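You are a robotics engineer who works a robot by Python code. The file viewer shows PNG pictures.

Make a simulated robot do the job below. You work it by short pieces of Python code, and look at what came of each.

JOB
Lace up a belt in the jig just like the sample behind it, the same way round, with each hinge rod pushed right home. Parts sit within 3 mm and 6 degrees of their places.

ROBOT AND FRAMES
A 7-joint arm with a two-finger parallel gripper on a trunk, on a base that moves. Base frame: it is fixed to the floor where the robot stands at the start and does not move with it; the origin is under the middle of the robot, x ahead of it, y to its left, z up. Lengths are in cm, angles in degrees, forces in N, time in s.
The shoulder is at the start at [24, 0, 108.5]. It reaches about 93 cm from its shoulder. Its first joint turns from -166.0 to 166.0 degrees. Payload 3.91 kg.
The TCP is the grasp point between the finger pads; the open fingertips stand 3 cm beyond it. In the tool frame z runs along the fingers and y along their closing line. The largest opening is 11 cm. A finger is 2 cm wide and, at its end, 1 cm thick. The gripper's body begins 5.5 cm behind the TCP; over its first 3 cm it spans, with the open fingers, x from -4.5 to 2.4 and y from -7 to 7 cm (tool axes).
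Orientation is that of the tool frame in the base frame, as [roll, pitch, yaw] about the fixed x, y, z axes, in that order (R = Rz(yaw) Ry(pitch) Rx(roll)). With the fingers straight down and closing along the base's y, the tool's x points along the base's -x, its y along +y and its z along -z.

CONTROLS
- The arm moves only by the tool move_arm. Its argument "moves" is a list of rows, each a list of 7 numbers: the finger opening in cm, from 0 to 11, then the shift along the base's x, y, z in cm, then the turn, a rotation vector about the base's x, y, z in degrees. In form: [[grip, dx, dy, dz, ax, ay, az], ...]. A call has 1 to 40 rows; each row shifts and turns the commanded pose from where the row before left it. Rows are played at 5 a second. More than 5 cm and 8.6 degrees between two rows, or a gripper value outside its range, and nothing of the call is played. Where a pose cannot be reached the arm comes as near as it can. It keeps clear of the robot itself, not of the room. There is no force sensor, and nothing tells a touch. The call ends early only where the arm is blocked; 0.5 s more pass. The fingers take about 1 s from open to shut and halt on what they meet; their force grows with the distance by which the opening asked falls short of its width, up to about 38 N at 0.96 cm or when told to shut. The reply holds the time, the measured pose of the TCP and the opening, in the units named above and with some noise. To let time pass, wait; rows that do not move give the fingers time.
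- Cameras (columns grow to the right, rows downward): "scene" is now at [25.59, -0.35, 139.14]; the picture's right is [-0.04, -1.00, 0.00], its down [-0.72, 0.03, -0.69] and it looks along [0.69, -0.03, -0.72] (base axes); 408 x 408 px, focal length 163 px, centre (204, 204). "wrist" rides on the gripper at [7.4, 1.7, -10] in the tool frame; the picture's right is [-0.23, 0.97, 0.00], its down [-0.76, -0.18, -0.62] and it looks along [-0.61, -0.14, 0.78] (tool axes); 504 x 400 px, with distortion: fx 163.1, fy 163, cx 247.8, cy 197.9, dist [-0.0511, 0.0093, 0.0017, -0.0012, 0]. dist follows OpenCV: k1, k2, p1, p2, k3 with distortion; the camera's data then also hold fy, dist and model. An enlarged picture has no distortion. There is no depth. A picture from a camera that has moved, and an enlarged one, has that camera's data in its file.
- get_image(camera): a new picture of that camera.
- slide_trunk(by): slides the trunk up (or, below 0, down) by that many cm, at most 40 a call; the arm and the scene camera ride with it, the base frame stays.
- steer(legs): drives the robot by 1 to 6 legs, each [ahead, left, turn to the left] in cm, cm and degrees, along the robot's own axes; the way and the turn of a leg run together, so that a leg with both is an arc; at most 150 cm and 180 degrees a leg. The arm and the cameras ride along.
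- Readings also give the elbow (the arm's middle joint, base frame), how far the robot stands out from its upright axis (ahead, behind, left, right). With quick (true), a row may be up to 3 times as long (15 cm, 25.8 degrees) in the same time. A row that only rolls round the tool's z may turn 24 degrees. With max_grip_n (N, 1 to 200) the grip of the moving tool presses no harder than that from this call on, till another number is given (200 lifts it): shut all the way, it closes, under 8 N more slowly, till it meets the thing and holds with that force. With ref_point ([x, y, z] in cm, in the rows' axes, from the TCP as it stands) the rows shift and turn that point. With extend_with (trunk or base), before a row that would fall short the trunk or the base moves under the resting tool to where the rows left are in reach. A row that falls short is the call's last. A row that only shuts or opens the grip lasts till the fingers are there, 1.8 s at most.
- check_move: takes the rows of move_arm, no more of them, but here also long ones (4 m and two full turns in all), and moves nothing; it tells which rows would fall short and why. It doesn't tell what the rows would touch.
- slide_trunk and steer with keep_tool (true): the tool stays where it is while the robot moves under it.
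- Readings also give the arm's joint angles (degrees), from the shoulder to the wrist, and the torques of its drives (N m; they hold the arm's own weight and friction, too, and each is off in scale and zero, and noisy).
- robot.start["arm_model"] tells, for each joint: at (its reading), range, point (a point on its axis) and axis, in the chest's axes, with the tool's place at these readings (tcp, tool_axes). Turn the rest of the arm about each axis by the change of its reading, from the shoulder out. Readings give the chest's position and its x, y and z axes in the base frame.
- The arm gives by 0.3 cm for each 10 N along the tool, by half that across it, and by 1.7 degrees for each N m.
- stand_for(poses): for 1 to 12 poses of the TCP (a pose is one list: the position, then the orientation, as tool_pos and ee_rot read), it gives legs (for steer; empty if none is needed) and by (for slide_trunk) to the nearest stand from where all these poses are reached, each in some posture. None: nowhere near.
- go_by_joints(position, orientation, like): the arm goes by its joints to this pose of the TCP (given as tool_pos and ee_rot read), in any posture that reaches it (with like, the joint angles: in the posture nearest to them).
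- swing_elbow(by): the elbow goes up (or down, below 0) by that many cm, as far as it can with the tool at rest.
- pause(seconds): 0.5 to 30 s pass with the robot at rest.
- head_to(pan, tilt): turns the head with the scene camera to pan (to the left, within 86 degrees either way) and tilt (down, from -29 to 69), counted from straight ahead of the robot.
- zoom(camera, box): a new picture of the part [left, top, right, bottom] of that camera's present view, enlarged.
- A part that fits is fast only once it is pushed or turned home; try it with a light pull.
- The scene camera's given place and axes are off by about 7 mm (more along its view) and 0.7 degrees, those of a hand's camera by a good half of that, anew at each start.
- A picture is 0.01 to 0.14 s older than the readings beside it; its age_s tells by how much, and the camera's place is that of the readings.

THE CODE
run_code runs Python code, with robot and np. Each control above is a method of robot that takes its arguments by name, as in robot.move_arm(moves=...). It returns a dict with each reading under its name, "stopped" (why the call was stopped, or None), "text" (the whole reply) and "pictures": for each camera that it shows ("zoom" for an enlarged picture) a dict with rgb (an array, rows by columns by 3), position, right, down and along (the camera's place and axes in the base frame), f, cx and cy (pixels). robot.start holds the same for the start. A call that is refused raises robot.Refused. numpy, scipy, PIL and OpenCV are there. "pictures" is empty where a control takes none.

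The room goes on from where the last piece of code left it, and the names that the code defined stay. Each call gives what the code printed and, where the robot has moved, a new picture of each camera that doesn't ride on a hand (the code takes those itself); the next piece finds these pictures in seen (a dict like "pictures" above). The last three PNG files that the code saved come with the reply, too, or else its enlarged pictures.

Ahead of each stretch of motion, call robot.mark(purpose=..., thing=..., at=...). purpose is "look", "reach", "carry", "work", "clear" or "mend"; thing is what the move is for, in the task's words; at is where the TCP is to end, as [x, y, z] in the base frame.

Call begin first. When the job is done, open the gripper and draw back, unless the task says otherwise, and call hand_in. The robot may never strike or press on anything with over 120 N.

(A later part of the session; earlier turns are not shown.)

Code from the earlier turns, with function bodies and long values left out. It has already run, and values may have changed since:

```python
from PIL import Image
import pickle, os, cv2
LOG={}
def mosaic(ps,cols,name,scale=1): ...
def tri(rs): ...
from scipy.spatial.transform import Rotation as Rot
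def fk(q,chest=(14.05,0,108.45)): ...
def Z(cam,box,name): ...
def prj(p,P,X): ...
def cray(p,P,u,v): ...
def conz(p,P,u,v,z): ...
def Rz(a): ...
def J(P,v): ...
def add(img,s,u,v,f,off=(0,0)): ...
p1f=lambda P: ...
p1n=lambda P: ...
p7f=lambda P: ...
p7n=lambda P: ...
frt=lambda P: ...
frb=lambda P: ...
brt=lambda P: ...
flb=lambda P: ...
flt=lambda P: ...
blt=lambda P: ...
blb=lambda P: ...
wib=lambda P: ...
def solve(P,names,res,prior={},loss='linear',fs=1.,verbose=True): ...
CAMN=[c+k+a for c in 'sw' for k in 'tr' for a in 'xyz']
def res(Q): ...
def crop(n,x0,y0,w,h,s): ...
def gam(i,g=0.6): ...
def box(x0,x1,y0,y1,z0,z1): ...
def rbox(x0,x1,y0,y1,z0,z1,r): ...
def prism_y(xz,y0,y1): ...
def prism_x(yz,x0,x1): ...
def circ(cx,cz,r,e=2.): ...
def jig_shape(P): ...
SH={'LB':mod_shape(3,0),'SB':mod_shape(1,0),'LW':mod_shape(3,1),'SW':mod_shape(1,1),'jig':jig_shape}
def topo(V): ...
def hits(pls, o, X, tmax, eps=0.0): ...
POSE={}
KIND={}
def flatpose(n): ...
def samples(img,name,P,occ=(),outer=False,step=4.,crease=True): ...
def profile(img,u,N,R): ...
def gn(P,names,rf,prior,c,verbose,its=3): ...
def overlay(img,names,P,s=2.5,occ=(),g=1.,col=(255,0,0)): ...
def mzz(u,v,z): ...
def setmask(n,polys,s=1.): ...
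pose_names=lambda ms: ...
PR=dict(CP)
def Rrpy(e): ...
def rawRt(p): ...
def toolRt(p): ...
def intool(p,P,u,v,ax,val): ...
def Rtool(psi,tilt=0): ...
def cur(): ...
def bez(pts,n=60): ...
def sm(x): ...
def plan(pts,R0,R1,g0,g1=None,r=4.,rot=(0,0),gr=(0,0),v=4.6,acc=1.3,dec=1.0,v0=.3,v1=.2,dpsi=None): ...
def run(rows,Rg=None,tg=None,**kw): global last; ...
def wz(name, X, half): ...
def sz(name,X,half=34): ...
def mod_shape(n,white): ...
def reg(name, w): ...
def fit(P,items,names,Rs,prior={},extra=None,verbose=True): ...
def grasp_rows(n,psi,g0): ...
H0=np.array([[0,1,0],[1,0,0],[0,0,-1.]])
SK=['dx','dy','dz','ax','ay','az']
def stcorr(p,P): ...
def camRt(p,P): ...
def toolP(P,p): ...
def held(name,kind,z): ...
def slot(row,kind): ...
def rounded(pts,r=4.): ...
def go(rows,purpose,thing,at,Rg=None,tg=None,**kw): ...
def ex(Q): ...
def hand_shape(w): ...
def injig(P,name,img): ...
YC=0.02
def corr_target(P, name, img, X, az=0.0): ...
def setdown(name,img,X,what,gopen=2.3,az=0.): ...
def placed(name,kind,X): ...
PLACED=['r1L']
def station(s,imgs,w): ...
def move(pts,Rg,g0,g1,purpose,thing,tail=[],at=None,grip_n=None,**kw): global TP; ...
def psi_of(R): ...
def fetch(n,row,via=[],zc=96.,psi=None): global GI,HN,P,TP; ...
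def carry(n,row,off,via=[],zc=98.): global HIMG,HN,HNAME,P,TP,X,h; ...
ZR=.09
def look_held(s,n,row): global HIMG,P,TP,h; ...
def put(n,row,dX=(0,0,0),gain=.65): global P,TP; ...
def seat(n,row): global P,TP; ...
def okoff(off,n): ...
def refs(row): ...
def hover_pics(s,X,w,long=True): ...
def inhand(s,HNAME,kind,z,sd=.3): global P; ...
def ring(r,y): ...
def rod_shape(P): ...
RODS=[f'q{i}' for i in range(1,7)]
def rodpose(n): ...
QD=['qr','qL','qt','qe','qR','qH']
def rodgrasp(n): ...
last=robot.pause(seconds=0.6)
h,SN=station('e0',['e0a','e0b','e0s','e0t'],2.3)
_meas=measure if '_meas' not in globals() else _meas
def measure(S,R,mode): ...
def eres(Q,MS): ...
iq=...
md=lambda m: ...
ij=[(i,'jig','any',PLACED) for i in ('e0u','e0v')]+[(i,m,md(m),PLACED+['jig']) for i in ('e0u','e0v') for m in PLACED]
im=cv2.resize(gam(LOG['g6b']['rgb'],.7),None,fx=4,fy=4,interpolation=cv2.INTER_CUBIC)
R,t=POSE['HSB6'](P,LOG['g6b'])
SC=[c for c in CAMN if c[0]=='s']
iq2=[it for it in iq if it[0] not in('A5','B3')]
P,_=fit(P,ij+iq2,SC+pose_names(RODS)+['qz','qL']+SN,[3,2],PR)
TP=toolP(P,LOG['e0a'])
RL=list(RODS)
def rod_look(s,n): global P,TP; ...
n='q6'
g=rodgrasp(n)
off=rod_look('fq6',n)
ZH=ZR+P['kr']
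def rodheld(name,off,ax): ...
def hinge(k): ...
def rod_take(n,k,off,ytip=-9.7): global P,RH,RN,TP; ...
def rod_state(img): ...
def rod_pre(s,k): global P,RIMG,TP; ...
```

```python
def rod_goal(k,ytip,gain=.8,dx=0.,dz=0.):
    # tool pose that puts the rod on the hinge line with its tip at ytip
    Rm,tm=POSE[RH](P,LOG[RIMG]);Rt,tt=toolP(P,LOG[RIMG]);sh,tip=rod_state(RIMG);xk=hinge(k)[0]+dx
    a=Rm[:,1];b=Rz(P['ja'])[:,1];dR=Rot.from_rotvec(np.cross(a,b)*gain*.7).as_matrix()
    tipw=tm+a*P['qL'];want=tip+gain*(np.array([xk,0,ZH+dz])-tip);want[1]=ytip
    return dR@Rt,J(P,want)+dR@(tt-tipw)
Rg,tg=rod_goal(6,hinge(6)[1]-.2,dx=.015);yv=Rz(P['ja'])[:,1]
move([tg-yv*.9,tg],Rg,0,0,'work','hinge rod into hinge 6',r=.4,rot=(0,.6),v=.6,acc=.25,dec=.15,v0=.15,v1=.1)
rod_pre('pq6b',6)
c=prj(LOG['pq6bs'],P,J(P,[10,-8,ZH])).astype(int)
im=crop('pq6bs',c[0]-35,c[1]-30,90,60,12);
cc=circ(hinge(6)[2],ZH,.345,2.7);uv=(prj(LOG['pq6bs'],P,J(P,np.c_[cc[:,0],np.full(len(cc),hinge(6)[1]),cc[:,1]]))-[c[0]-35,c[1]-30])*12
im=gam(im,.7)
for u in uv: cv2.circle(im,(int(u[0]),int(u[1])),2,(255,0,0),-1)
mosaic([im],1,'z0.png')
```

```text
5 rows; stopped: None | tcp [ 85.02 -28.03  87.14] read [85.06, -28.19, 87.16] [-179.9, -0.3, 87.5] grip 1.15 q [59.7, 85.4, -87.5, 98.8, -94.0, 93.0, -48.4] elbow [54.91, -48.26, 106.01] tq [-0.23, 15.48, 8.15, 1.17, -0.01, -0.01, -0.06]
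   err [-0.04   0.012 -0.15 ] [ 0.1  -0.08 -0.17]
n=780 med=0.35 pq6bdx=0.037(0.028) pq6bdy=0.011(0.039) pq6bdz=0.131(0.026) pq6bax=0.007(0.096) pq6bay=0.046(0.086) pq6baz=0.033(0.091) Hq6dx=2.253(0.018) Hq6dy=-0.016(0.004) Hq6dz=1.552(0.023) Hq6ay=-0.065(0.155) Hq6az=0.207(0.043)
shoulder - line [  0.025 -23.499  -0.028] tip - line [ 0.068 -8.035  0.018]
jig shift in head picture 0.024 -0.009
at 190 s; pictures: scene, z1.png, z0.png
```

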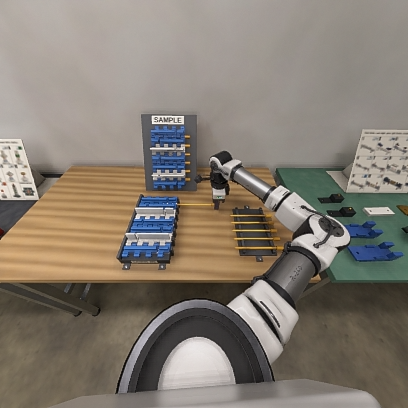

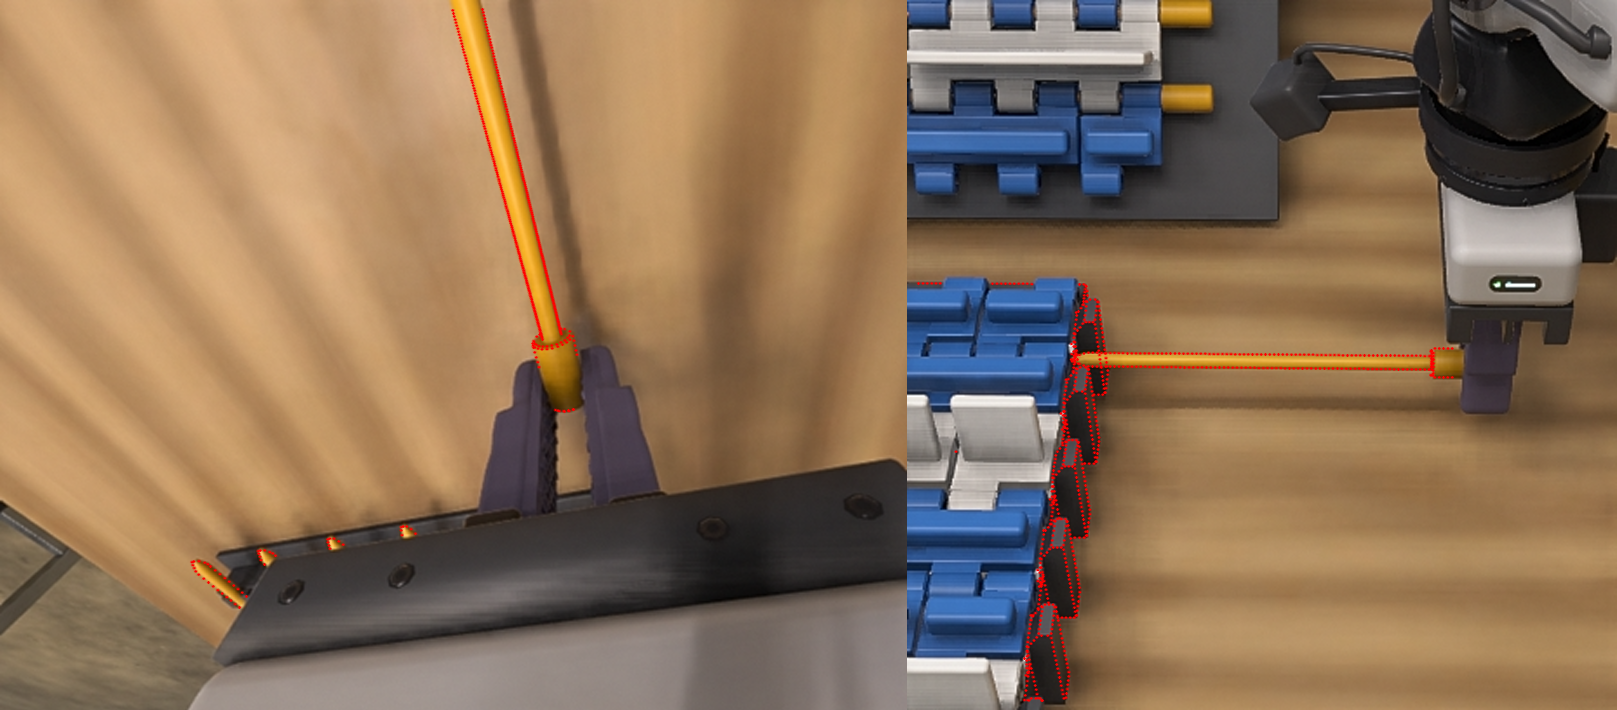

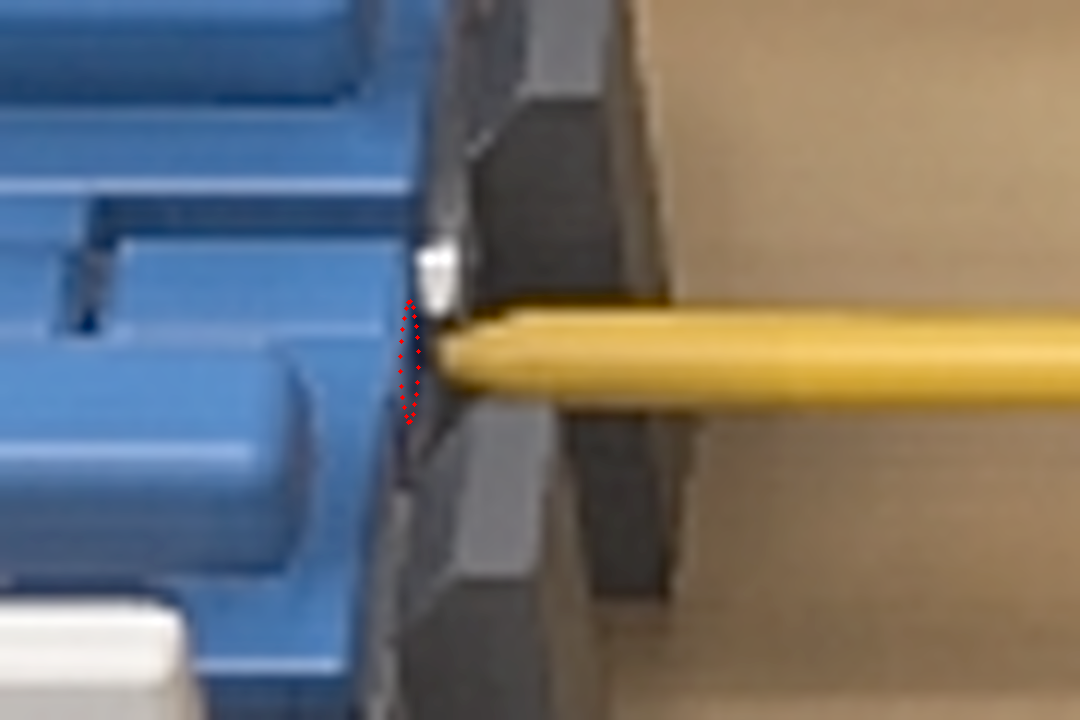

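```python
def fy():
    # rough push force along the rod, from the first joint's torque
    sx=last['chest position'][0]+10;return last['joint torques'][0]/((TP[1][0]-sx)/100)
def feed(k,dist,v=.5,corr=np.zeros(3),Rg=None,**kw):
    tg=TP[1]+yv*dist+corr;pts=[tg] if not np.any(corr) else [TP[1]+yv*min(1.,dist/2)+corr,tg]
    move(pts,TP[0] if Rg is None else Rg,0,0,'work',f'hinge rod into hinge {k}',r=.4,v=v,acc=.25,dec=.2,v0=.15,v1=.1,**kw);print('   force',round(fy(),1))
feed(6,.9,v=.35,corr=Rz(P['ja'])@[-.02,0,0])
assert abs(fy())<8
feed(6,2.2,v=.5)
rod_pre('pq6c',6)
```

```text
4 rows; stopped: None | tcp [ 84.89 -27.32  87.23] read [85.1, -27.29, 87.15] [-179.9, -0.3, 87.6] grip 1.15 q [58.9, 85.4, -87.5, 99.1, -93.9, 93.0, -47.4] elbow [55.26, -47.67, 106.33] tq [-0.54, 15.57, 8.28, 1.51, 0.01, 0.06, -0.07]
   err [-0.189 -0.204 -0.042] [-0.13  0.05  0.01]
   force -1.1
6 rows; stopped: None | tcp [ 85.09 -25.1   87.05] read [85.08, -25.08, 87.14] [-179.9, -0.3, 87.5] grip 1.15 q [56.8, 85.5, -87.6, 99.6, -93.8, 92.9, -44.8] elbow [56.19, -47.08, 106.02] tq [-0.16, 15.53, 8.2, 1.24, -0.1, -0.01, -0.09]
   err [-0.077 -0.177 -0.217] [-0.04 -0.04  0.04]
   force -0.3
n=713 med=0.35 pq6cdx=0.109(0.035) pq6cdy=0.123(0.057) pq6cdz=0.221(0.035) pq6cax=0.045(0.096) pq6cay=0.028(0.092) pq6caz=-0.064(0.094) Hq6dx=2.257(0.018) Hq6dy=-0.015(0.004) Hq6dz=1.547(0.023) Hq6ay=-0.285(0.175) Hq6az=0.156(0.044)
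shoulder - line [ 4.2000e-02 -2.0448e+01 -1.9000e-02] tip - line [ 0.077 -4.984 -0.031]
jig shift in head picture 0.037 -0.003
at 193 s; pictures: scene, z1.png
```

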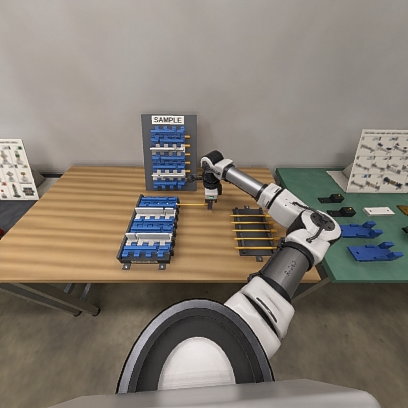

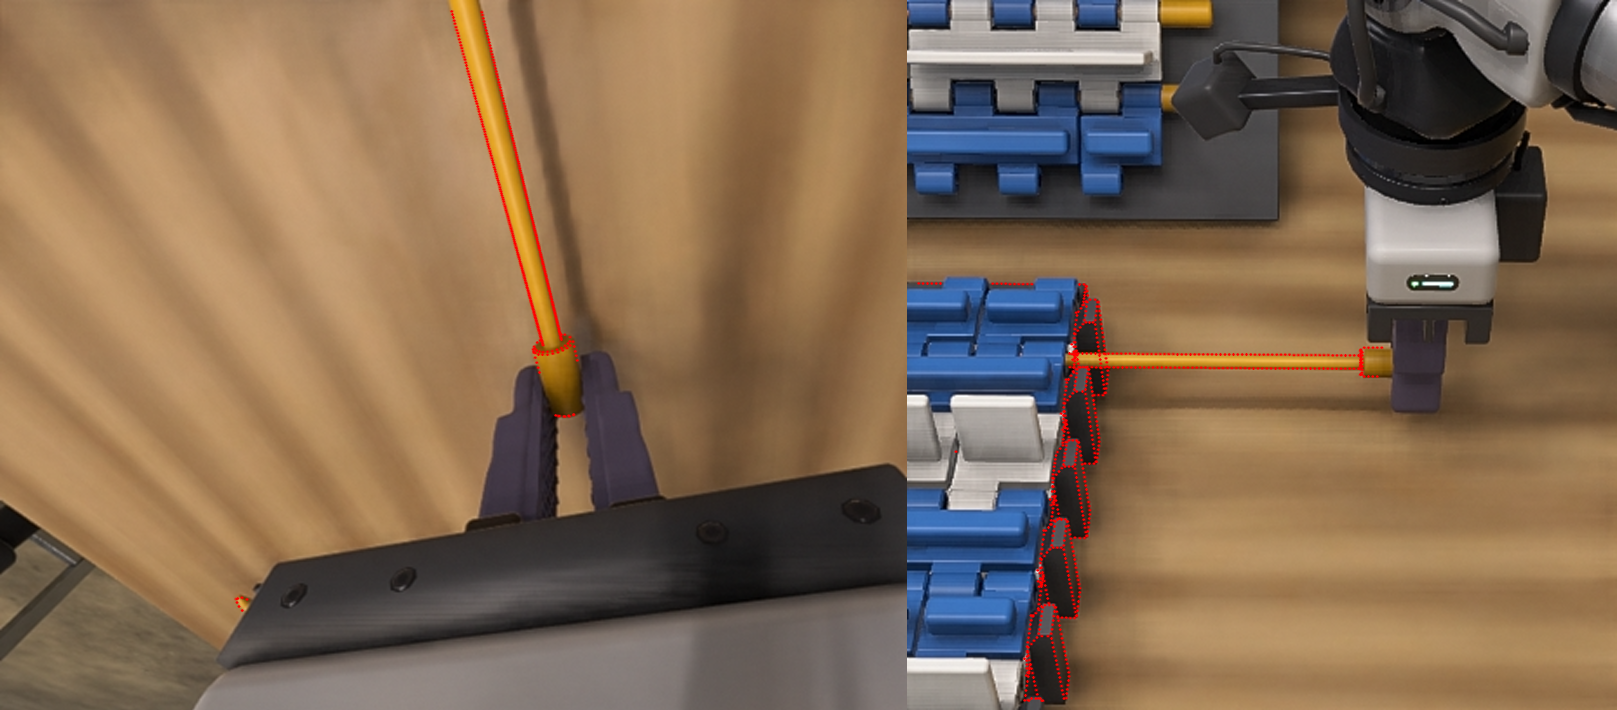

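```python
def rod_mid(s,k,show=True):
    global P,TP,RIMG
    R,t=TP;g=t+R@[P[x] for x in RN[:3]];xk=hinge(k)[0];Ys=((g-J(P,[0,0,0]))@Rz(P['ja']))[1]
    wz(s+'a',g+[0,3,0],7);wz(s+'b',J(P,[xk-1.5*np.sign(xk),min(-7,Ys+6),1]),12);wz(s+'c',g+[0,.5,0],3);sz(s+'s',J(P,[xk,-5,1]))
    h,SN=station(s,[s+i for i in 'abcs'],last['gripper_width']);RIMG=s+'a'
    rf=[m for m in PLACED if abs(int(m[1])-k-.5)<3];oc=[h,RH]+rf+DONE;near=[m for m in PLACED if m[1] in(str(k),str(k+1))]
    for m in rf:
        for key,sd in (('dx',.05),('dy',.1),('az',.2)): PR[m+key]=(P[m+key],sd)
    it=[(s+i,RH,'yellow',[h,'jig']+near) for i in 'ac']+[(s+'s',RH,'yellow',[h,'bulk','jig']+rf)]+[(s+i,'jig','any',oc) for i in 'ab']+[(s+i,m,'any',oc+['jig']) for i in 'abc' for m in near]
    PR[RH+'dx']=(P[RH+'dx'],.2)
    P,MS=fit(P,it,SN+RN+[m+key for m in near for key in ('dx','dy','az')],[6,4,2,2],PR,verbose=False);TP=toolP(P,LOG[s+'a']);sh,tip=rod_state(s+'a')
    print('station',np.round([P[x] for x in SN],2),'in hand',np.round([P[x] for x in RN],2));print({m:np.round(np.array([P[m+'dx'],P[m+'dy']])-slot(int(m[1]),KIND[m])[:2]-[0,YC],2).tolist() for m in near})
    xk,yf,_=hinge(k);print('shoulder - line',(sh-[xk,0,ZH]).round(3),'tip - line',(tip-[xk,0,ZH]).round(3),'gap',round(yf-sh[1],3))
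    if show:
        Image.fromarray(np.hstack([overlay(s+'b',[RH,'jig']+near,P,1.8,occ=oc+['jig'],g=.7)[:710],cv2.resize(LOG[s+'s']['rgb'],None,fx=1.74,fy=1.74,interpolation=cv2.INTER_CUBIC)[:710]])).save('z1.png')
        mosaic([gam(LOG[s+'c']['rgb'],.7)],1,'z2.png',1.8)
    return yf-sh[1]
DONE=[]
feed(6,3.5,v=.7,corr=Rz(P['ja'])@[-.02,0,0]);assert abs(fy())<8
feed(6,4,v=.7);gap=rod_mid('mq6',6)
```

```text
8 rows; stopped: None | tcp [ 85.08 -21.52  87.18] read [85.18, -21.65, 87.21] [-179.9, -0.3, 87.6] grip 1.15 q [53.1, 85.6, -87.7, 100.0, -93.7, 92.8, -40.7] elbow [58.07, -45.57, 106.32] tq [-0.55, 14.68, 8.29, 1.48, -0.05, 0.0, -0.14]
   err [-0.257 -0.049 -0.094] [-0.04 -0.08  0.06]
   force -1.1
8 rows; stopped: None | tcp [ 85.45 -17.56  87.21] read [85.44, -17.42, 87.13] [-179.9, -0.3, 87.6] grip 1.15 q [48.5, 85.0, -87.3, 99.7, -94.3, 93.2, -36.4] elbow [60.25, -43.4, 105.62] tq [-0.35, 15.43, 8.34, 1.05, -0.05, 0.03, -0.16]
   err [-0.065 -0.083 -0.061] [-0.03  0.03  0.04]
   force -0.7
station [-0.05  0.07  0.05 -0.05 -0.17 -0.04] in hand [ 2.28 -0.01  1.52 -0.31  0.13]
{'r6L': [0.01, 0.14], 'r6S': [0.05, 0.09], 'r7L': [-0.02, 0.09], 'r7S': [-0.02, 0.16]}
shoulder - line [-7.3000e-02 -1.2945e+01 -7.0000e-03] tip - line [-0.044  2.519 -0.045] gap 5.184
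at 196 s; pictures: scene, z1.png, z2.png
```

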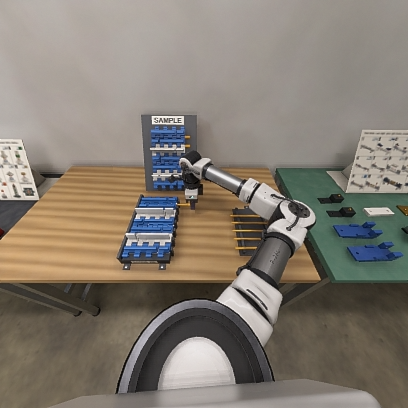

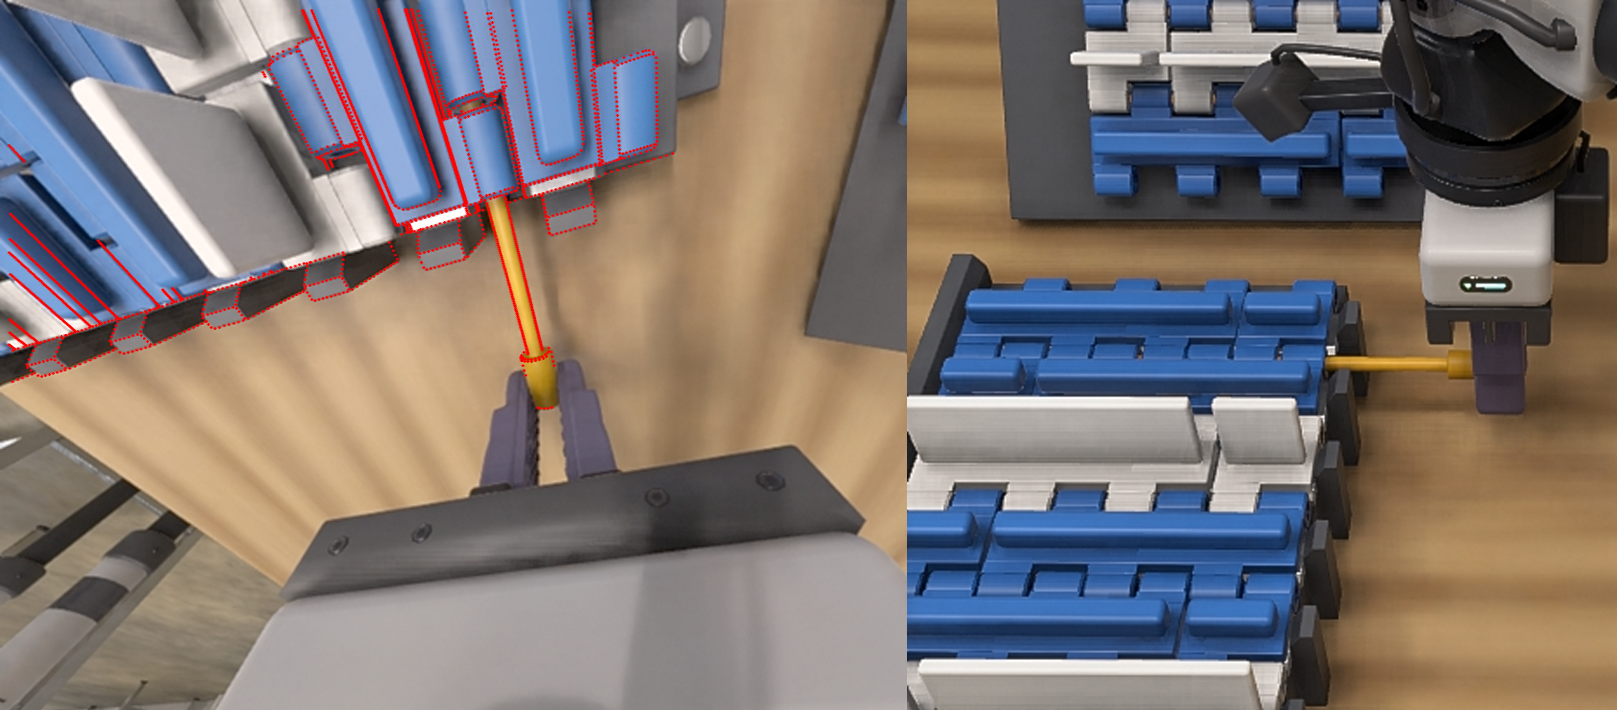

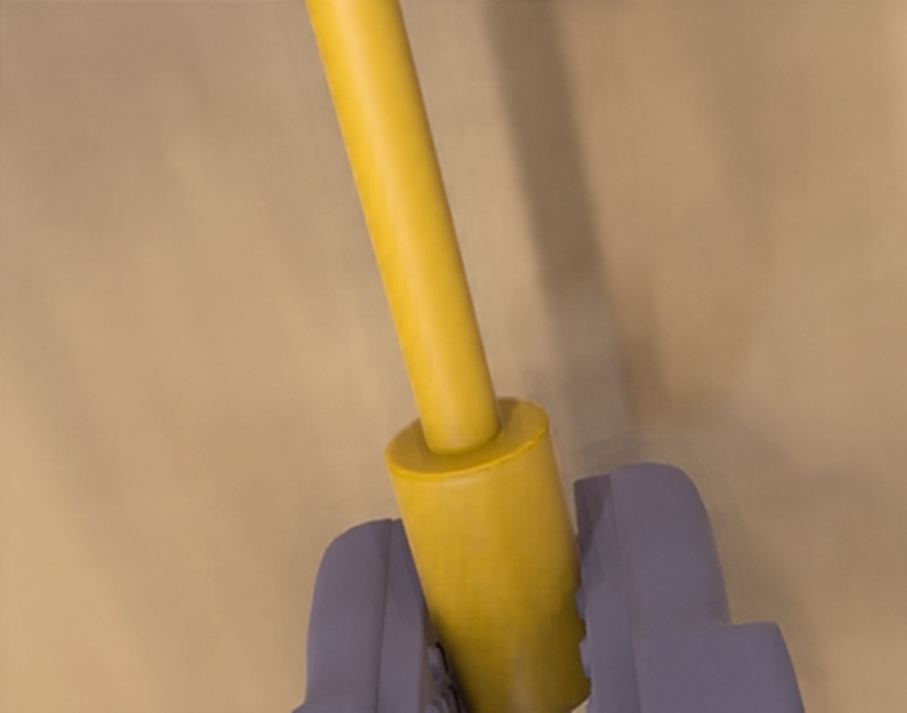

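```python
feed(6,gap-.4,v=.7,corr=Rz(P['ja'])@[.05,0,0]);gap=rod_mid('mq6b',6)
```

```text
9 rows; stopped: None | tcp [ 85.68 -12.84  87.21] read [85.78, -12.87, 87.24] [-179.9, -0.3, 87.6] grip 1.15 q [42.6, 85.2, -87.5, 98.2, -94.2, 92.9, -32.0] elbow [62.41, -40.49, 105.87] tq [0.15, 15.2, 8.32, 1.26, -0.12, -0.12, -0.1]
   err [ 0.02  -0.129 -0.048] [0.05 0.08 0.05]
   force 0.3
station [ 0.04  0.04 -0.    0.21 -0.22  0.11] in hand [ 2.27 -0.    1.49 -0.03  0.28]
{'r6L': [0.0, 0.16], 'r6S': [0.05, 0.09], 'r7L': [0.02, 0.06], 'r7S': [0.01, 0.2]}
shoulder - line [ 0.023 -8.247 -0.018] tip - line [0.046 7.217 0.093] gap 0.507
at 199 s; pictures: scene, z1.png, z2.png
```

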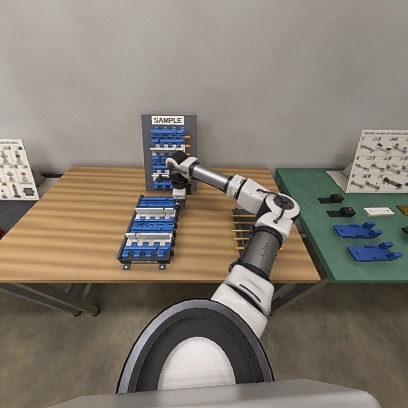

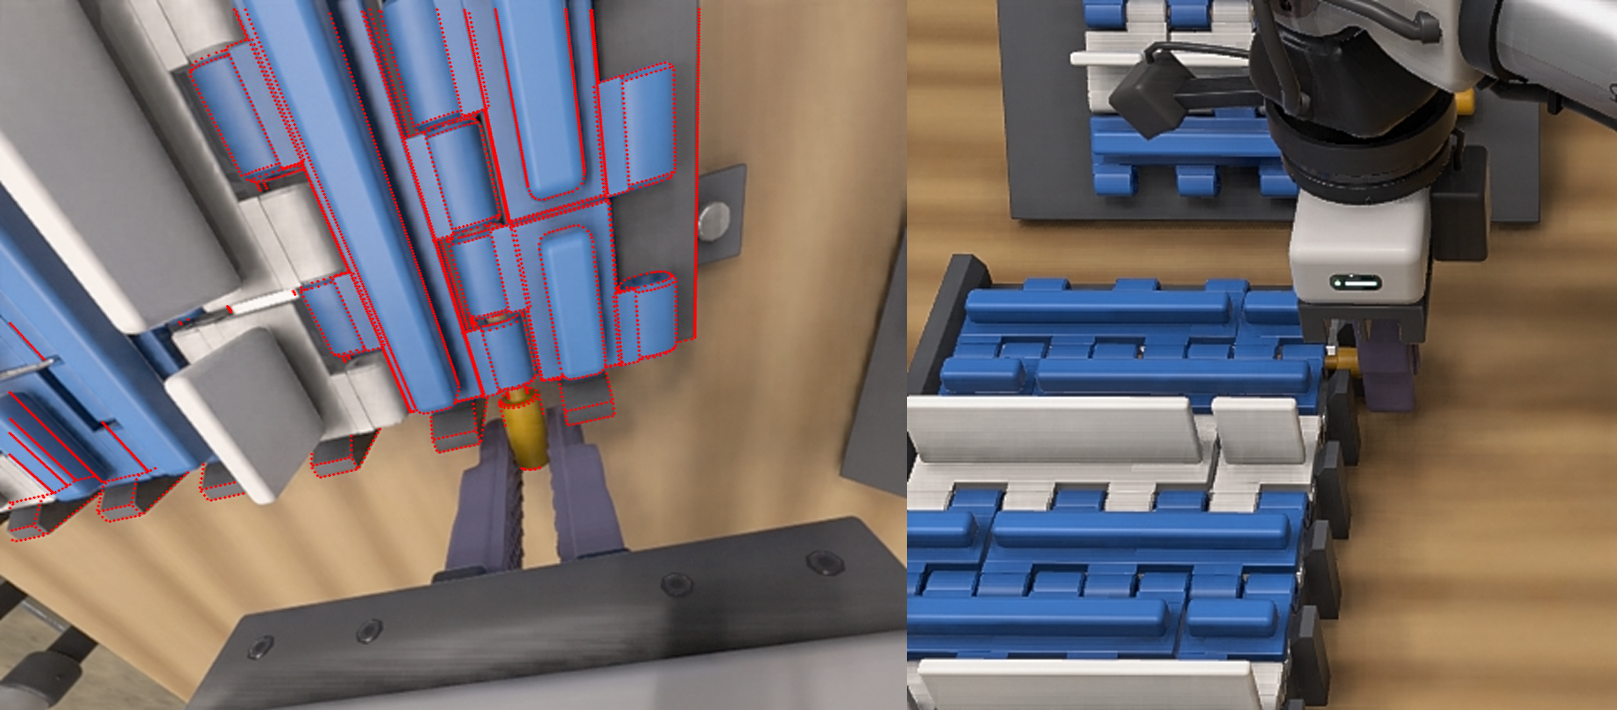

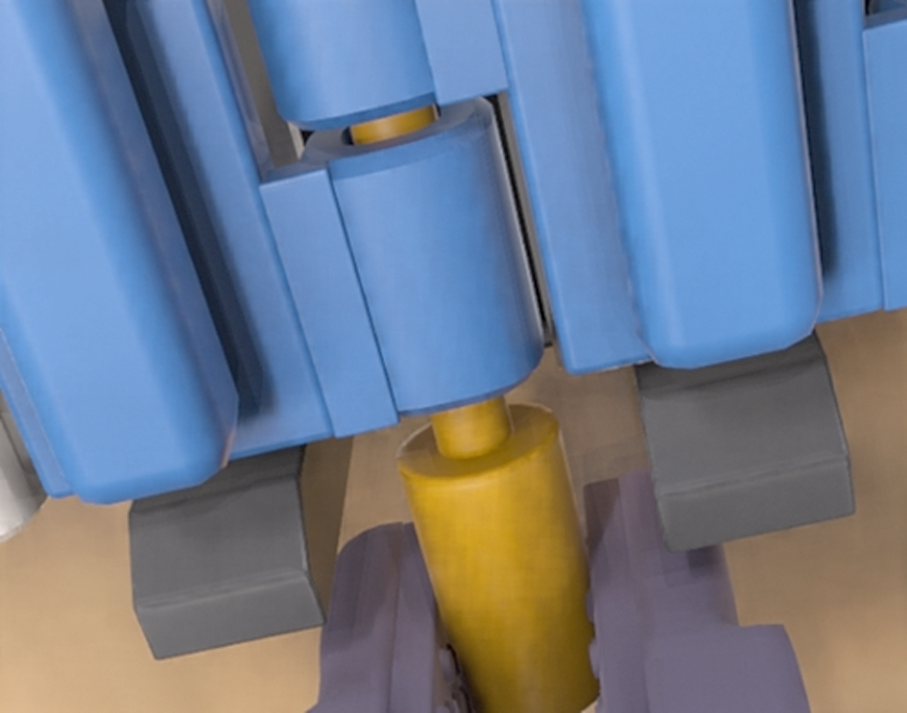

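```python
feed(6,.56,v=.15);gap=rod_mid('mq6c',6)
```

```text
4 rows; stopped: None | tcp [ 85.72 -12.34  87.23] read [85.6, -12.37, 87.14] [-179.9, -0.3, 87.6] grip 1.15 q [41.9, 85.3, -87.5, 98.0, -94.2, 92.9, -31.5] elbow [62.83, -40.18, 106.16] tq [-0.56, 15.64, 8.1, 1.07, -0.04, -0.02, -0.08]
   err [-0.018 -0.096  0.019] [-0.25  0.35 -0.15]
   force -1.1
station [ 0.01  0.09 -0.05  0.11 -0.29  0.07] in hand [ 2.29 -0.    1.49 -0.03  0.29]
{'r6L': [0.02, 0.19], 'r6S': [0.05, 0.09], 'r7L': [0.04, 0.05], 'r7S': [0.02, 0.19]}
shoulder - line [-3.000e-03 -7.675e+00 -5.000e-02] tip - line [0.042 7.789 0.023] gap -0.044
at 200 s; pictures: scene, z1.png, z2.png
```

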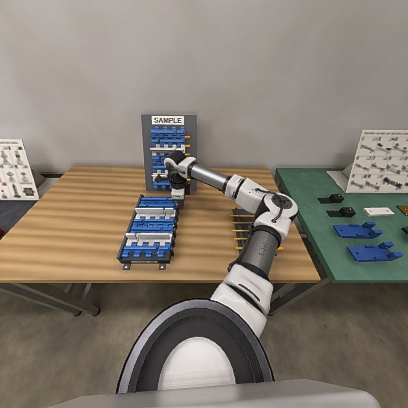

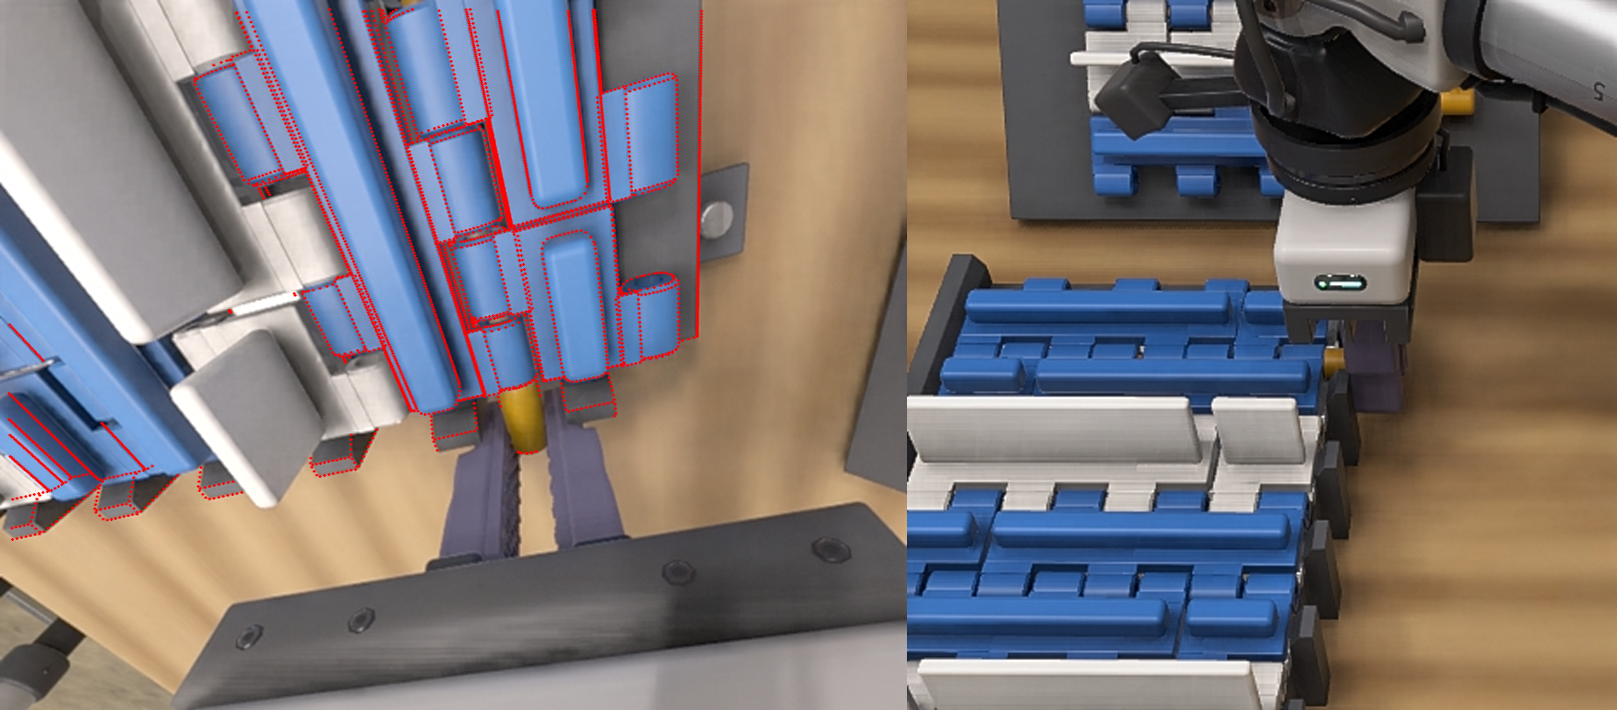

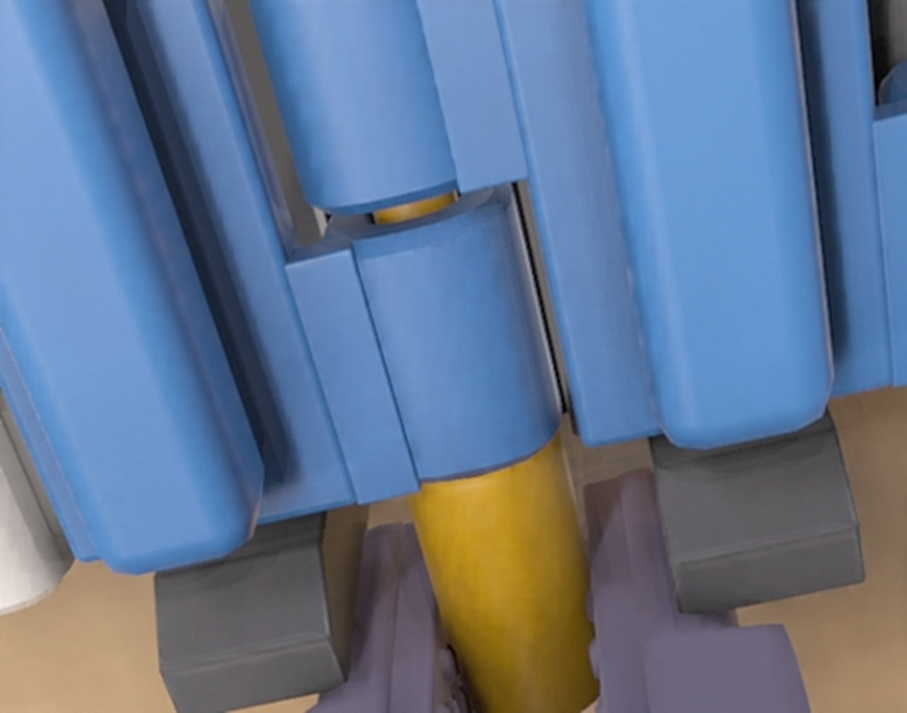

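```python
def side(s,k):
    c=prj(LOG[s+'s'],P,J(P,[hinge(k)[0],-9,ZH])).astype(int);return gam(crop(s+'s',c[0]-40,c[1]-35,85,70,9),.65)
feed(6,.12,v=.1);gap=rod_mid('mq6d',6)
mosaic([side('mq6c',6),side('mq6d',6)],2,'z0.png')
```

```text
2 rows; stopped: None | tcp [ 85.72 -12.34  87.39] read [85.61, -12.06, 87.25] [-179.9, -0.2, 87.5] grip 1.15 q [41.8, 85.3, -87.5, 98.0, -94.1, 93.0, -31.4] elbow [62.83, -40.18, 106.16] tq [-1.33, 14.65, 8.01, 1.23, 0.06, -0.48, -0.11]
   err [-0.022 -0.207  0.211] [-0.22  0.22 -0.05]
   force -2.6
station [ 0.03  0.13 -0.13  0.15 -0.2   0.05] in hand [ 2.29 -0.01  1.49  0.01  0.26]
{'r6L': [0.03, 0.23], 'r6S': [0.05, 0.09], 'r7L': [0.04, 0.07], 'r7S': [0.01, 0.2]}
shoulder - line [-1.000e-03 -7.633e+00  2.600e-02] tip - line [0.039 7.831 0.088] gap -0.046
at 200 s; pictures: scene, z1.png, z2.png, z0.png
```

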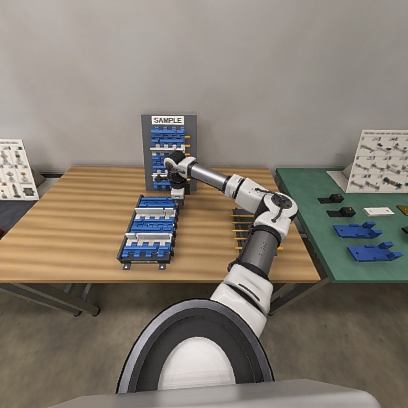

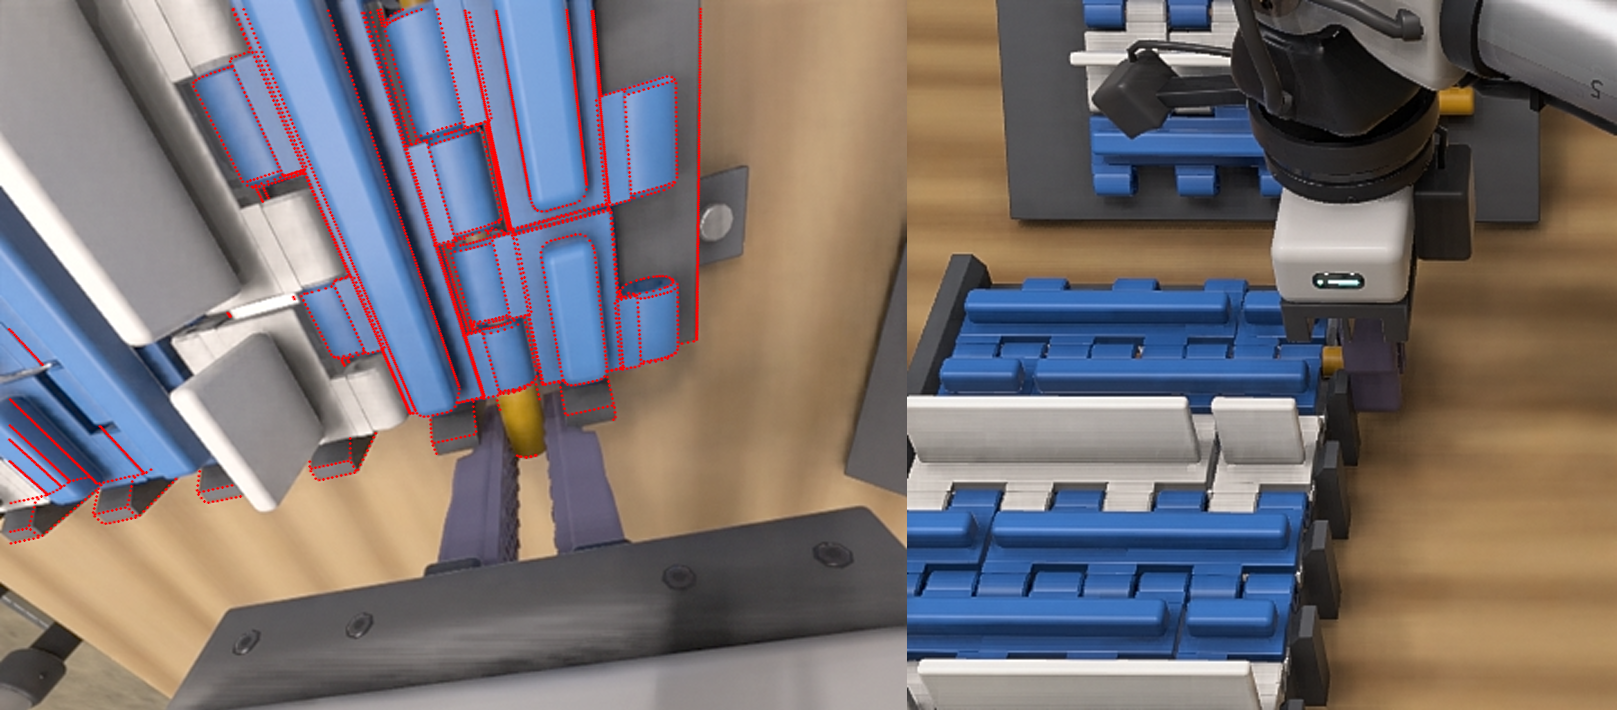

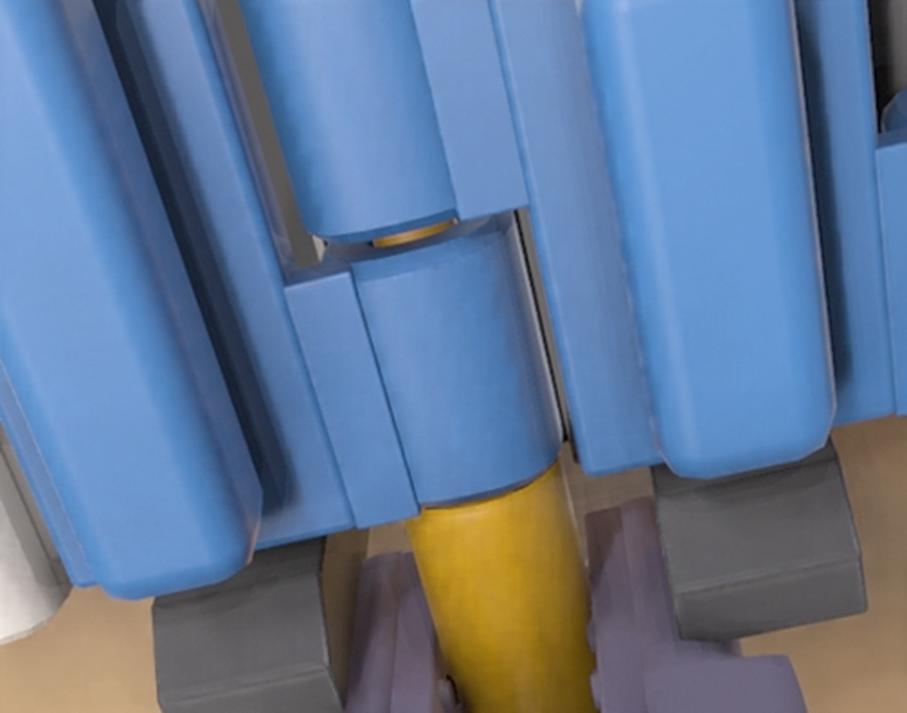

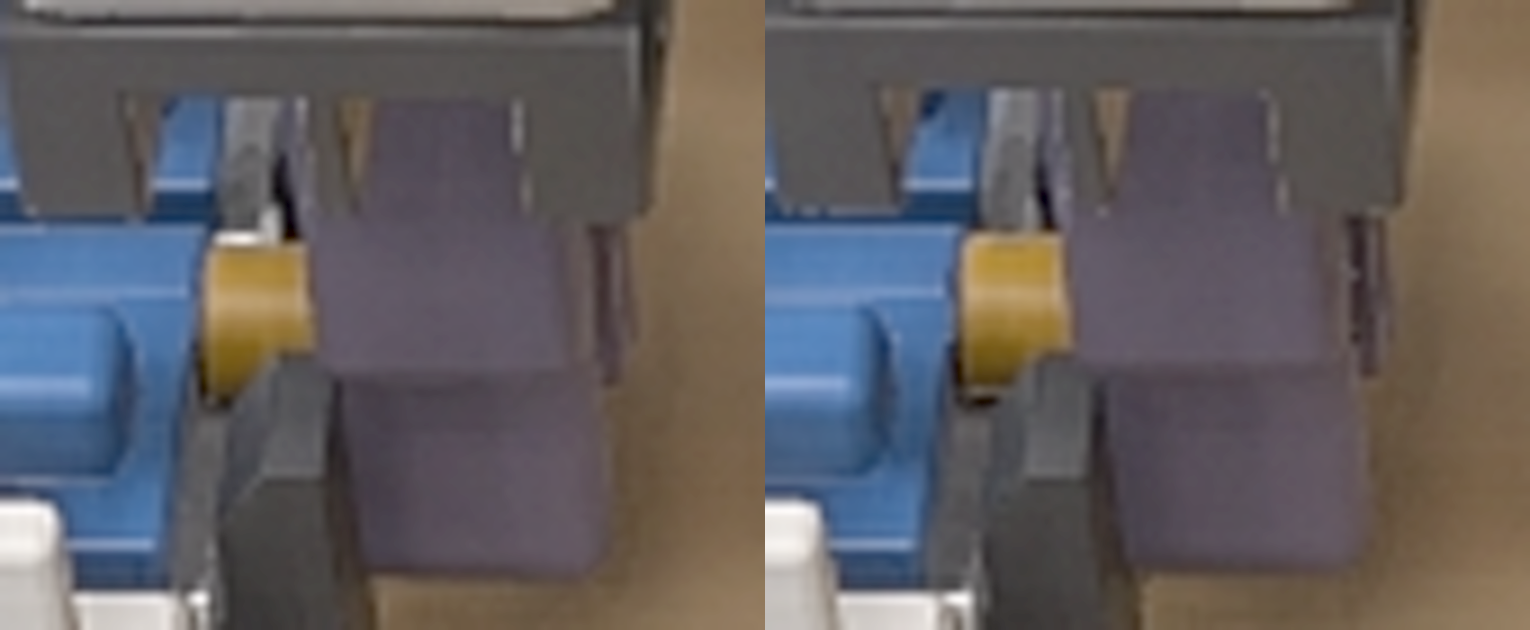

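```python
def fy2(): return round(fy(),1),round((last['joint torques'][5]+.03)/.22,1)
move([TP[1]-yv*.26],TP[0],0,0,'work','light pull on the hinge rod',v=.1,acc=.25,dec=.2,v0=.1,v1=.1);print(fy2())
gap=rod_mid('mq6e',6)
mosaic([side('mq6d',6),side('mq6e',6)],2,'z0.png')
```

```text
3 rows; stopped: None | tcp [ 85.78 -12.31  87.18] read [85.76, -12.23, 87.19] [-179.9, -0.3, 87.6] grip 1.15 q [42.0, 85.3, -87.5, 98.0, -94.1, 92.9, -31.5] elbow [62.64, -40.32, 106.11] tq [0.12, 15.31, 8.19, 1.47, -0.06, 0.02, -0.19]
   err [ 0.044  0.156 -0.08 ] [ 0.08  0.23 -0.  ]
(np.float64(0.2), 0.2)
station [-0.04  0.03  0.04  0.08 -0.21  0.04] in hand [ 2.28 -0.01  1.49  0.    0.28]
{'r6L': [0.03, 0.22], 'r6S': [0.05, 0.09], 'r7L': [0.05, 0.07], 'r7S': [0.02, 0.19]}
shoulder - line [-1.000e-02 -7.714e+00 -3.000e-03] tip - line [0.025 7.749 0.101] gap 0.03
at 201 s; pictures: scene, z1.png, z2.png, z0.png
```

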